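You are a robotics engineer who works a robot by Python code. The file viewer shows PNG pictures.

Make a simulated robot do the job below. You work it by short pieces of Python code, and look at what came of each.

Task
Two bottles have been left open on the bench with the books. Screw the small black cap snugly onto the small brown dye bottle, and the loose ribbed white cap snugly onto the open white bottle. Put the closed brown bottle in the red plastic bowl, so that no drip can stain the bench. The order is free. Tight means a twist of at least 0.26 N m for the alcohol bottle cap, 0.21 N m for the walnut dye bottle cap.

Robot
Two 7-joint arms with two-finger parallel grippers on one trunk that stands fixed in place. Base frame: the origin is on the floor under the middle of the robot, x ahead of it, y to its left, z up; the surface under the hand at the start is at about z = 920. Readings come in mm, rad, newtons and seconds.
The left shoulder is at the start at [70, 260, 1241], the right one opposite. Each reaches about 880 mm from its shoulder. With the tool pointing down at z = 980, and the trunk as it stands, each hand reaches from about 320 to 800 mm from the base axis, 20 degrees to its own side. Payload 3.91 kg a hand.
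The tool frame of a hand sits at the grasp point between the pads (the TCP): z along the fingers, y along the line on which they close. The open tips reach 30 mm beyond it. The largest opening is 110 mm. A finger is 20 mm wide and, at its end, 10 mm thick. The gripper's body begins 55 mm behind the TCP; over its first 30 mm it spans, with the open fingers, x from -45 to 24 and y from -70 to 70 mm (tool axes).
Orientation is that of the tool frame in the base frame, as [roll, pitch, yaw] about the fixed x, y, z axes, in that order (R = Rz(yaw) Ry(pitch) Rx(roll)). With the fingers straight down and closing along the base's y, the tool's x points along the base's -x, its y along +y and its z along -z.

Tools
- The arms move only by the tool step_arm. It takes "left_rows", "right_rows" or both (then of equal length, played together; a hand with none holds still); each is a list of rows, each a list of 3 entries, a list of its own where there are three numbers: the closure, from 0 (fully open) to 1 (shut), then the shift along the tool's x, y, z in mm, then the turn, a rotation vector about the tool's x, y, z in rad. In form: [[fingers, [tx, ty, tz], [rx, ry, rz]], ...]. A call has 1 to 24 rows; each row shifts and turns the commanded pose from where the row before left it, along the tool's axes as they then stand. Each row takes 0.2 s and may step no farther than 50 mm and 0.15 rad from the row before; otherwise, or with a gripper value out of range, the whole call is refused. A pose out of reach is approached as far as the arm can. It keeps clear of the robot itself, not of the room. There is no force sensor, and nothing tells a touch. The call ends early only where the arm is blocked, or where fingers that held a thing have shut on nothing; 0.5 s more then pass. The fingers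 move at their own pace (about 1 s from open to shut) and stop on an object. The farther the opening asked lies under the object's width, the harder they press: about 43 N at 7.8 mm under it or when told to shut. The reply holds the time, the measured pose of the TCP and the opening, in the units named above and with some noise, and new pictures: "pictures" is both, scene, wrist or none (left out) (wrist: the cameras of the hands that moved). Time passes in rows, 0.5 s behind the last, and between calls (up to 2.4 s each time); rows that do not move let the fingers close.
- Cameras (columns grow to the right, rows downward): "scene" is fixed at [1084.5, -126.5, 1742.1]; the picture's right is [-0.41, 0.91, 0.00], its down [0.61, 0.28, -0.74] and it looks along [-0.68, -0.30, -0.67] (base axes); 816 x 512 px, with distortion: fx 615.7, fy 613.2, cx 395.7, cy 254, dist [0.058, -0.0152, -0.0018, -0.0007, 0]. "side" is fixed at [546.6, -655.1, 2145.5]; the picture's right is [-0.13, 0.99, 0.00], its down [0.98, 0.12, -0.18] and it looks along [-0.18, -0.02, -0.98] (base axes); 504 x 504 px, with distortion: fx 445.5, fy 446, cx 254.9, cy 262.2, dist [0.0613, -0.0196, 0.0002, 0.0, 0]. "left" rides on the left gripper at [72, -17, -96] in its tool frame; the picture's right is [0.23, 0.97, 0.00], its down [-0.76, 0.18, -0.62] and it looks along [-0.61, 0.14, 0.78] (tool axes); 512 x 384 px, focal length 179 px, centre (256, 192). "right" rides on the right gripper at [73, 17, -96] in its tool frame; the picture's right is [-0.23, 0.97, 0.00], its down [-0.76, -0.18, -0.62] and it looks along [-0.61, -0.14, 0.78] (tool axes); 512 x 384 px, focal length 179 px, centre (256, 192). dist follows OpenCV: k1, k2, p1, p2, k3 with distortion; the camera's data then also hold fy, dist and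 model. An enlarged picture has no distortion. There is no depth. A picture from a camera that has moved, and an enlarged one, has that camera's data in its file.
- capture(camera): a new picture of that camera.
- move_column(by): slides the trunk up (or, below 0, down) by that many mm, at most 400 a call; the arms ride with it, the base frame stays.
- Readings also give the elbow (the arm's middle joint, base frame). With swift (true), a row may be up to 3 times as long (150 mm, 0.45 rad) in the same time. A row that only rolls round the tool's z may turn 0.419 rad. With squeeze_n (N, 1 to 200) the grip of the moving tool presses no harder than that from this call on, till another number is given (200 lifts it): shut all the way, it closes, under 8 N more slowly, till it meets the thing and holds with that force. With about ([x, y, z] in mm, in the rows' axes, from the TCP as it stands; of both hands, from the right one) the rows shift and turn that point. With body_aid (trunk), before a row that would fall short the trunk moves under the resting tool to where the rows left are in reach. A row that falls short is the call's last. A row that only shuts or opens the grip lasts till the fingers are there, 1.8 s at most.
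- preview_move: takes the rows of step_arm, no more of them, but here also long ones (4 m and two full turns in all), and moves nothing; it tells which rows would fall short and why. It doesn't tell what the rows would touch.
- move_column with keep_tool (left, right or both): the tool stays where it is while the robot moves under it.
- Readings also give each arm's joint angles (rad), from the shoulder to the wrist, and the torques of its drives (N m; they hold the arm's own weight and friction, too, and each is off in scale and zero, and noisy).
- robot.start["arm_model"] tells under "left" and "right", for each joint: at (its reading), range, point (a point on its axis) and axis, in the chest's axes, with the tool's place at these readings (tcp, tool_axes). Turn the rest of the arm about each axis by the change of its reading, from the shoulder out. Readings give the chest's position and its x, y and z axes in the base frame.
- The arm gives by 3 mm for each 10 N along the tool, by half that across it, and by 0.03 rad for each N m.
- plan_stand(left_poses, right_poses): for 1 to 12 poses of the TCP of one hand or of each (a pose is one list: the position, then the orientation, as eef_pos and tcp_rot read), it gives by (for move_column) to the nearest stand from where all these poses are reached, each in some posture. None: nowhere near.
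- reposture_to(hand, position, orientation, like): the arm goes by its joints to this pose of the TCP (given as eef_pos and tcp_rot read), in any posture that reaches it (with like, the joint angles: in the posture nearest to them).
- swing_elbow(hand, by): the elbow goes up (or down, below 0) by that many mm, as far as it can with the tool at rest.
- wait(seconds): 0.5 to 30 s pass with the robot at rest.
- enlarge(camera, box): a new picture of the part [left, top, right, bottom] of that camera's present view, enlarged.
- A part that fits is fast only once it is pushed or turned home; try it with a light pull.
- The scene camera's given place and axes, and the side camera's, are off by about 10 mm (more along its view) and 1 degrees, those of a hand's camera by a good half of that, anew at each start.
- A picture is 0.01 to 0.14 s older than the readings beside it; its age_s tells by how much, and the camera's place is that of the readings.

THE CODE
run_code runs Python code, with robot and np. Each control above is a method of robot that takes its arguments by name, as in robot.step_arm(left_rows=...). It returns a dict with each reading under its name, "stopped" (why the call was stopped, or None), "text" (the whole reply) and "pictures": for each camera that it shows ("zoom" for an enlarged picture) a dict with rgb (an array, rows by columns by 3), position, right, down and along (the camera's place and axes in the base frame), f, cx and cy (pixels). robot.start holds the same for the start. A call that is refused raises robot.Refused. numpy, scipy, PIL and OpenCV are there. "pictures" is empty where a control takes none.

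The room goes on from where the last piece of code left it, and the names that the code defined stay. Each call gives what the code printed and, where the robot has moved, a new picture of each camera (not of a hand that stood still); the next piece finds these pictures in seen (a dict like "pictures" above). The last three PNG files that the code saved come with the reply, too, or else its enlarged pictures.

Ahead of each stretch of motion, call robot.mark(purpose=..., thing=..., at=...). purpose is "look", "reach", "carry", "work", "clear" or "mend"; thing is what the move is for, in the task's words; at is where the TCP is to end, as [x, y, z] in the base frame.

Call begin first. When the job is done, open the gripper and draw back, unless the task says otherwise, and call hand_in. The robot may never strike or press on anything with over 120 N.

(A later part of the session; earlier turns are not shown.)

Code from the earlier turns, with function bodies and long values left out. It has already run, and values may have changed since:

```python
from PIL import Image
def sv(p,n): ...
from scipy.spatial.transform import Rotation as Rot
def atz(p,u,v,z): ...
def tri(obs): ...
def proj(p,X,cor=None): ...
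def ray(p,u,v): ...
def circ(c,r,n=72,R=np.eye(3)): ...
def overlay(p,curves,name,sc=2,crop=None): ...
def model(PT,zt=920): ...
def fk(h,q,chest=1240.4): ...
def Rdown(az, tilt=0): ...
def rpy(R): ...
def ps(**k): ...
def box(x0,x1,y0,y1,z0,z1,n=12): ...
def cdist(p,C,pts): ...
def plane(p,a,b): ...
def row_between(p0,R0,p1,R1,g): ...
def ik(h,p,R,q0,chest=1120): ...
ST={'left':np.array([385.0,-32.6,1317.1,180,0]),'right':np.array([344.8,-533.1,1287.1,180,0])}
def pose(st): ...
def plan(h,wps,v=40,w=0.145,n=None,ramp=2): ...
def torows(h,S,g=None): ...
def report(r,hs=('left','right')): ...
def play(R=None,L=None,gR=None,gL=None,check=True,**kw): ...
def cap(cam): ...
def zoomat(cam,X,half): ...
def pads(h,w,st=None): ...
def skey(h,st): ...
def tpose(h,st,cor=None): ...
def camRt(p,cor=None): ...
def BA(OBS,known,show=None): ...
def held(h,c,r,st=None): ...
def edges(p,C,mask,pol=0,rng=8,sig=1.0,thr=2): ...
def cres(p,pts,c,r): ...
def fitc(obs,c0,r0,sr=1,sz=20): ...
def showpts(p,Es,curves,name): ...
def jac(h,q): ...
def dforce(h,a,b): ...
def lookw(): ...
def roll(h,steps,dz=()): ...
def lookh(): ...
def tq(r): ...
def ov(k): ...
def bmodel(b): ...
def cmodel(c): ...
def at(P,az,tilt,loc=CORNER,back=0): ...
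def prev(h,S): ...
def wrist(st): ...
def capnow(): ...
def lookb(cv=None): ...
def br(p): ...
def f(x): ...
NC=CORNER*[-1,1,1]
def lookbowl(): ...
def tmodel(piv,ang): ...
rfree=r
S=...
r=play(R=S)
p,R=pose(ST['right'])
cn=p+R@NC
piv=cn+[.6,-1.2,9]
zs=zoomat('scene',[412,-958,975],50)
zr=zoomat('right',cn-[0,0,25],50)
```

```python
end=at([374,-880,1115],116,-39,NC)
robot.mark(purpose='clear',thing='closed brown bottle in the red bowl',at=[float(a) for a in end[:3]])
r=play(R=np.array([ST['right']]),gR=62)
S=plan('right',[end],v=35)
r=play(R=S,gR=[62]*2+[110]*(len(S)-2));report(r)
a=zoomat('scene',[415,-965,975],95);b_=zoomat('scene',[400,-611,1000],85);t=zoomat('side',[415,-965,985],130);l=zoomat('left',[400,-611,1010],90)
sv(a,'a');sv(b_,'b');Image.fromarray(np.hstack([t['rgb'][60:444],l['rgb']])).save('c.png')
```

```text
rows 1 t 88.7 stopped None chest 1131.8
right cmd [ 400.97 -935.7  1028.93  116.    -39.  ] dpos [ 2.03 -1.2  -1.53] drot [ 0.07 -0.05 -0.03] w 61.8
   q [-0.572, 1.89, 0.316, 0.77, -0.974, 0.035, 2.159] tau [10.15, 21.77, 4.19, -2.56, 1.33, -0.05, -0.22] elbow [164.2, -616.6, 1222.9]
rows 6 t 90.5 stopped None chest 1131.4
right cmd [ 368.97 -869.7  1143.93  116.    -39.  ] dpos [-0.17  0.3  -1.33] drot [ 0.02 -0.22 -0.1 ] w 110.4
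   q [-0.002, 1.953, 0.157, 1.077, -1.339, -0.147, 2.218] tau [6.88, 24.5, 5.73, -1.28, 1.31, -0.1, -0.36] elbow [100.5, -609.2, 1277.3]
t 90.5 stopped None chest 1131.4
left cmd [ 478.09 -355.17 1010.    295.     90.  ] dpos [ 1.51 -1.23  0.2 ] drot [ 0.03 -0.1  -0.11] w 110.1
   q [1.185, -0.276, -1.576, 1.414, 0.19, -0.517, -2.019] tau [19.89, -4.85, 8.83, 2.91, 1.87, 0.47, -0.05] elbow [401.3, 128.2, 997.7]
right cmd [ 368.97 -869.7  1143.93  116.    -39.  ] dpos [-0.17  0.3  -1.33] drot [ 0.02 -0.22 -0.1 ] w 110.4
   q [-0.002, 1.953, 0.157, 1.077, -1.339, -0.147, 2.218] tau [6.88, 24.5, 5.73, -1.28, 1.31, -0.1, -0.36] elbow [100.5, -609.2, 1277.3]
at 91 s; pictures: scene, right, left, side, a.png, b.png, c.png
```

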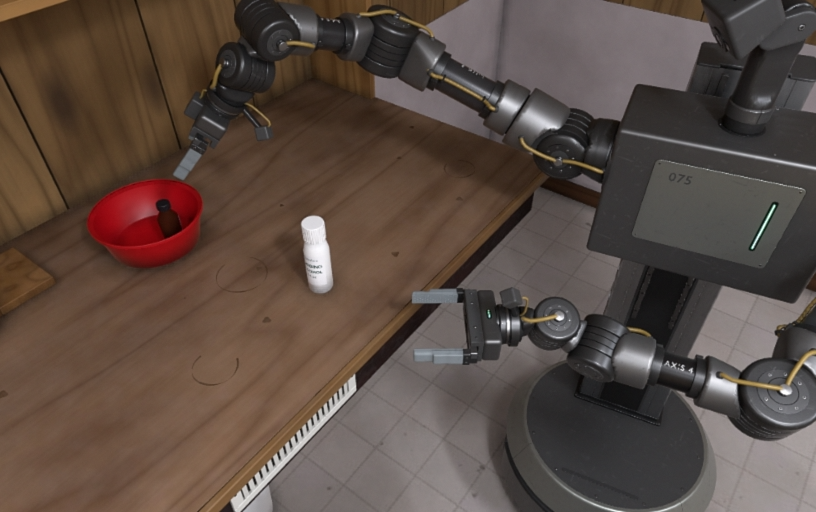

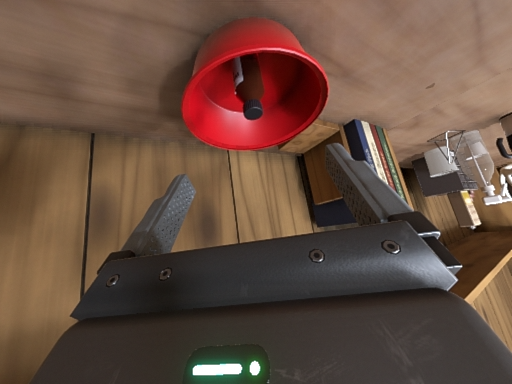

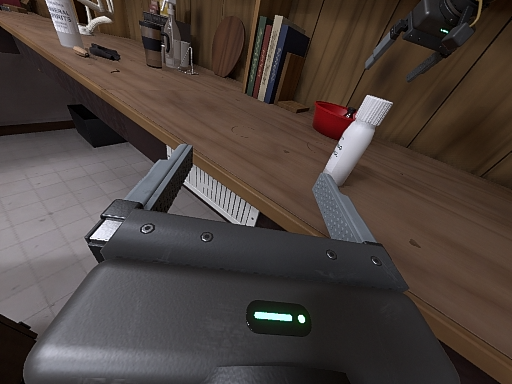

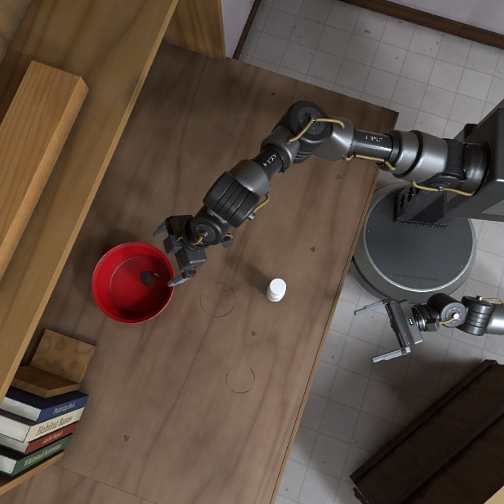

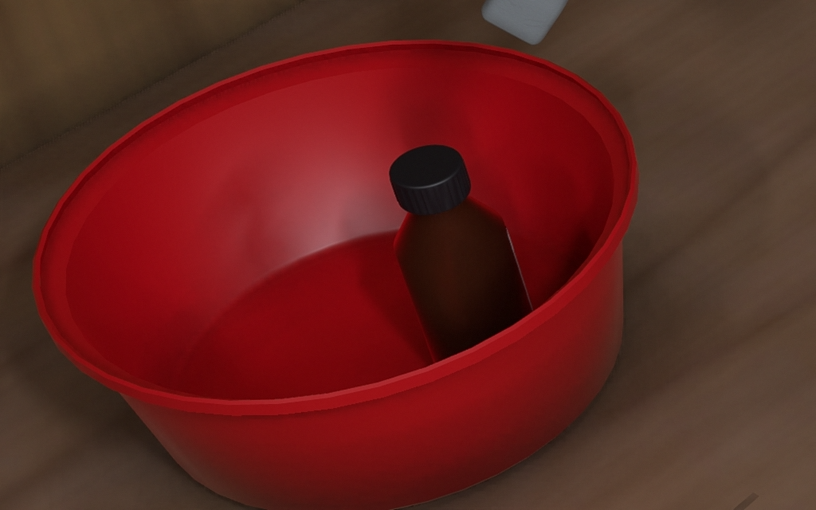

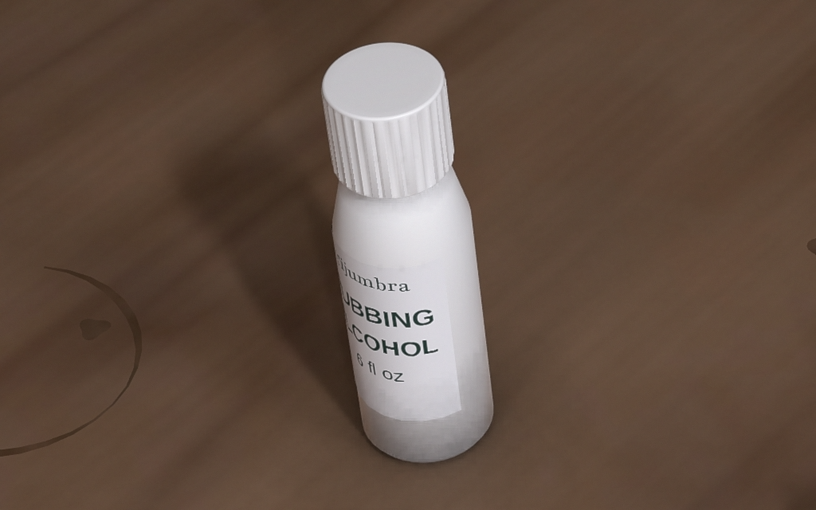

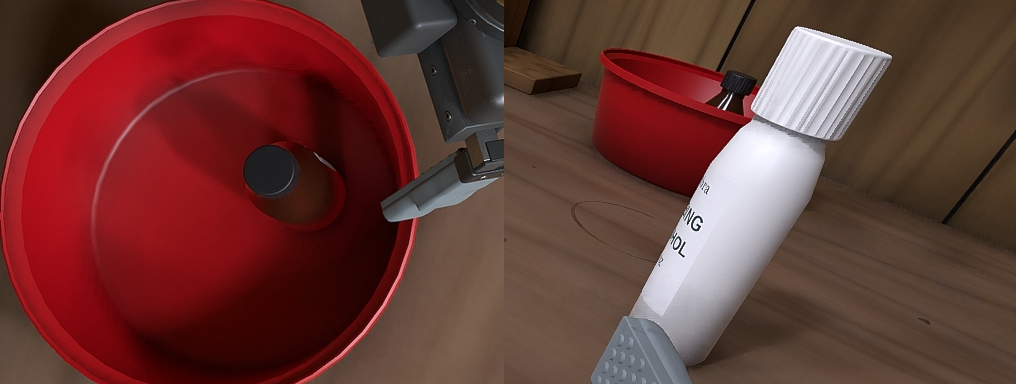

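Request:
hand_in()

```text
Handed in.
```

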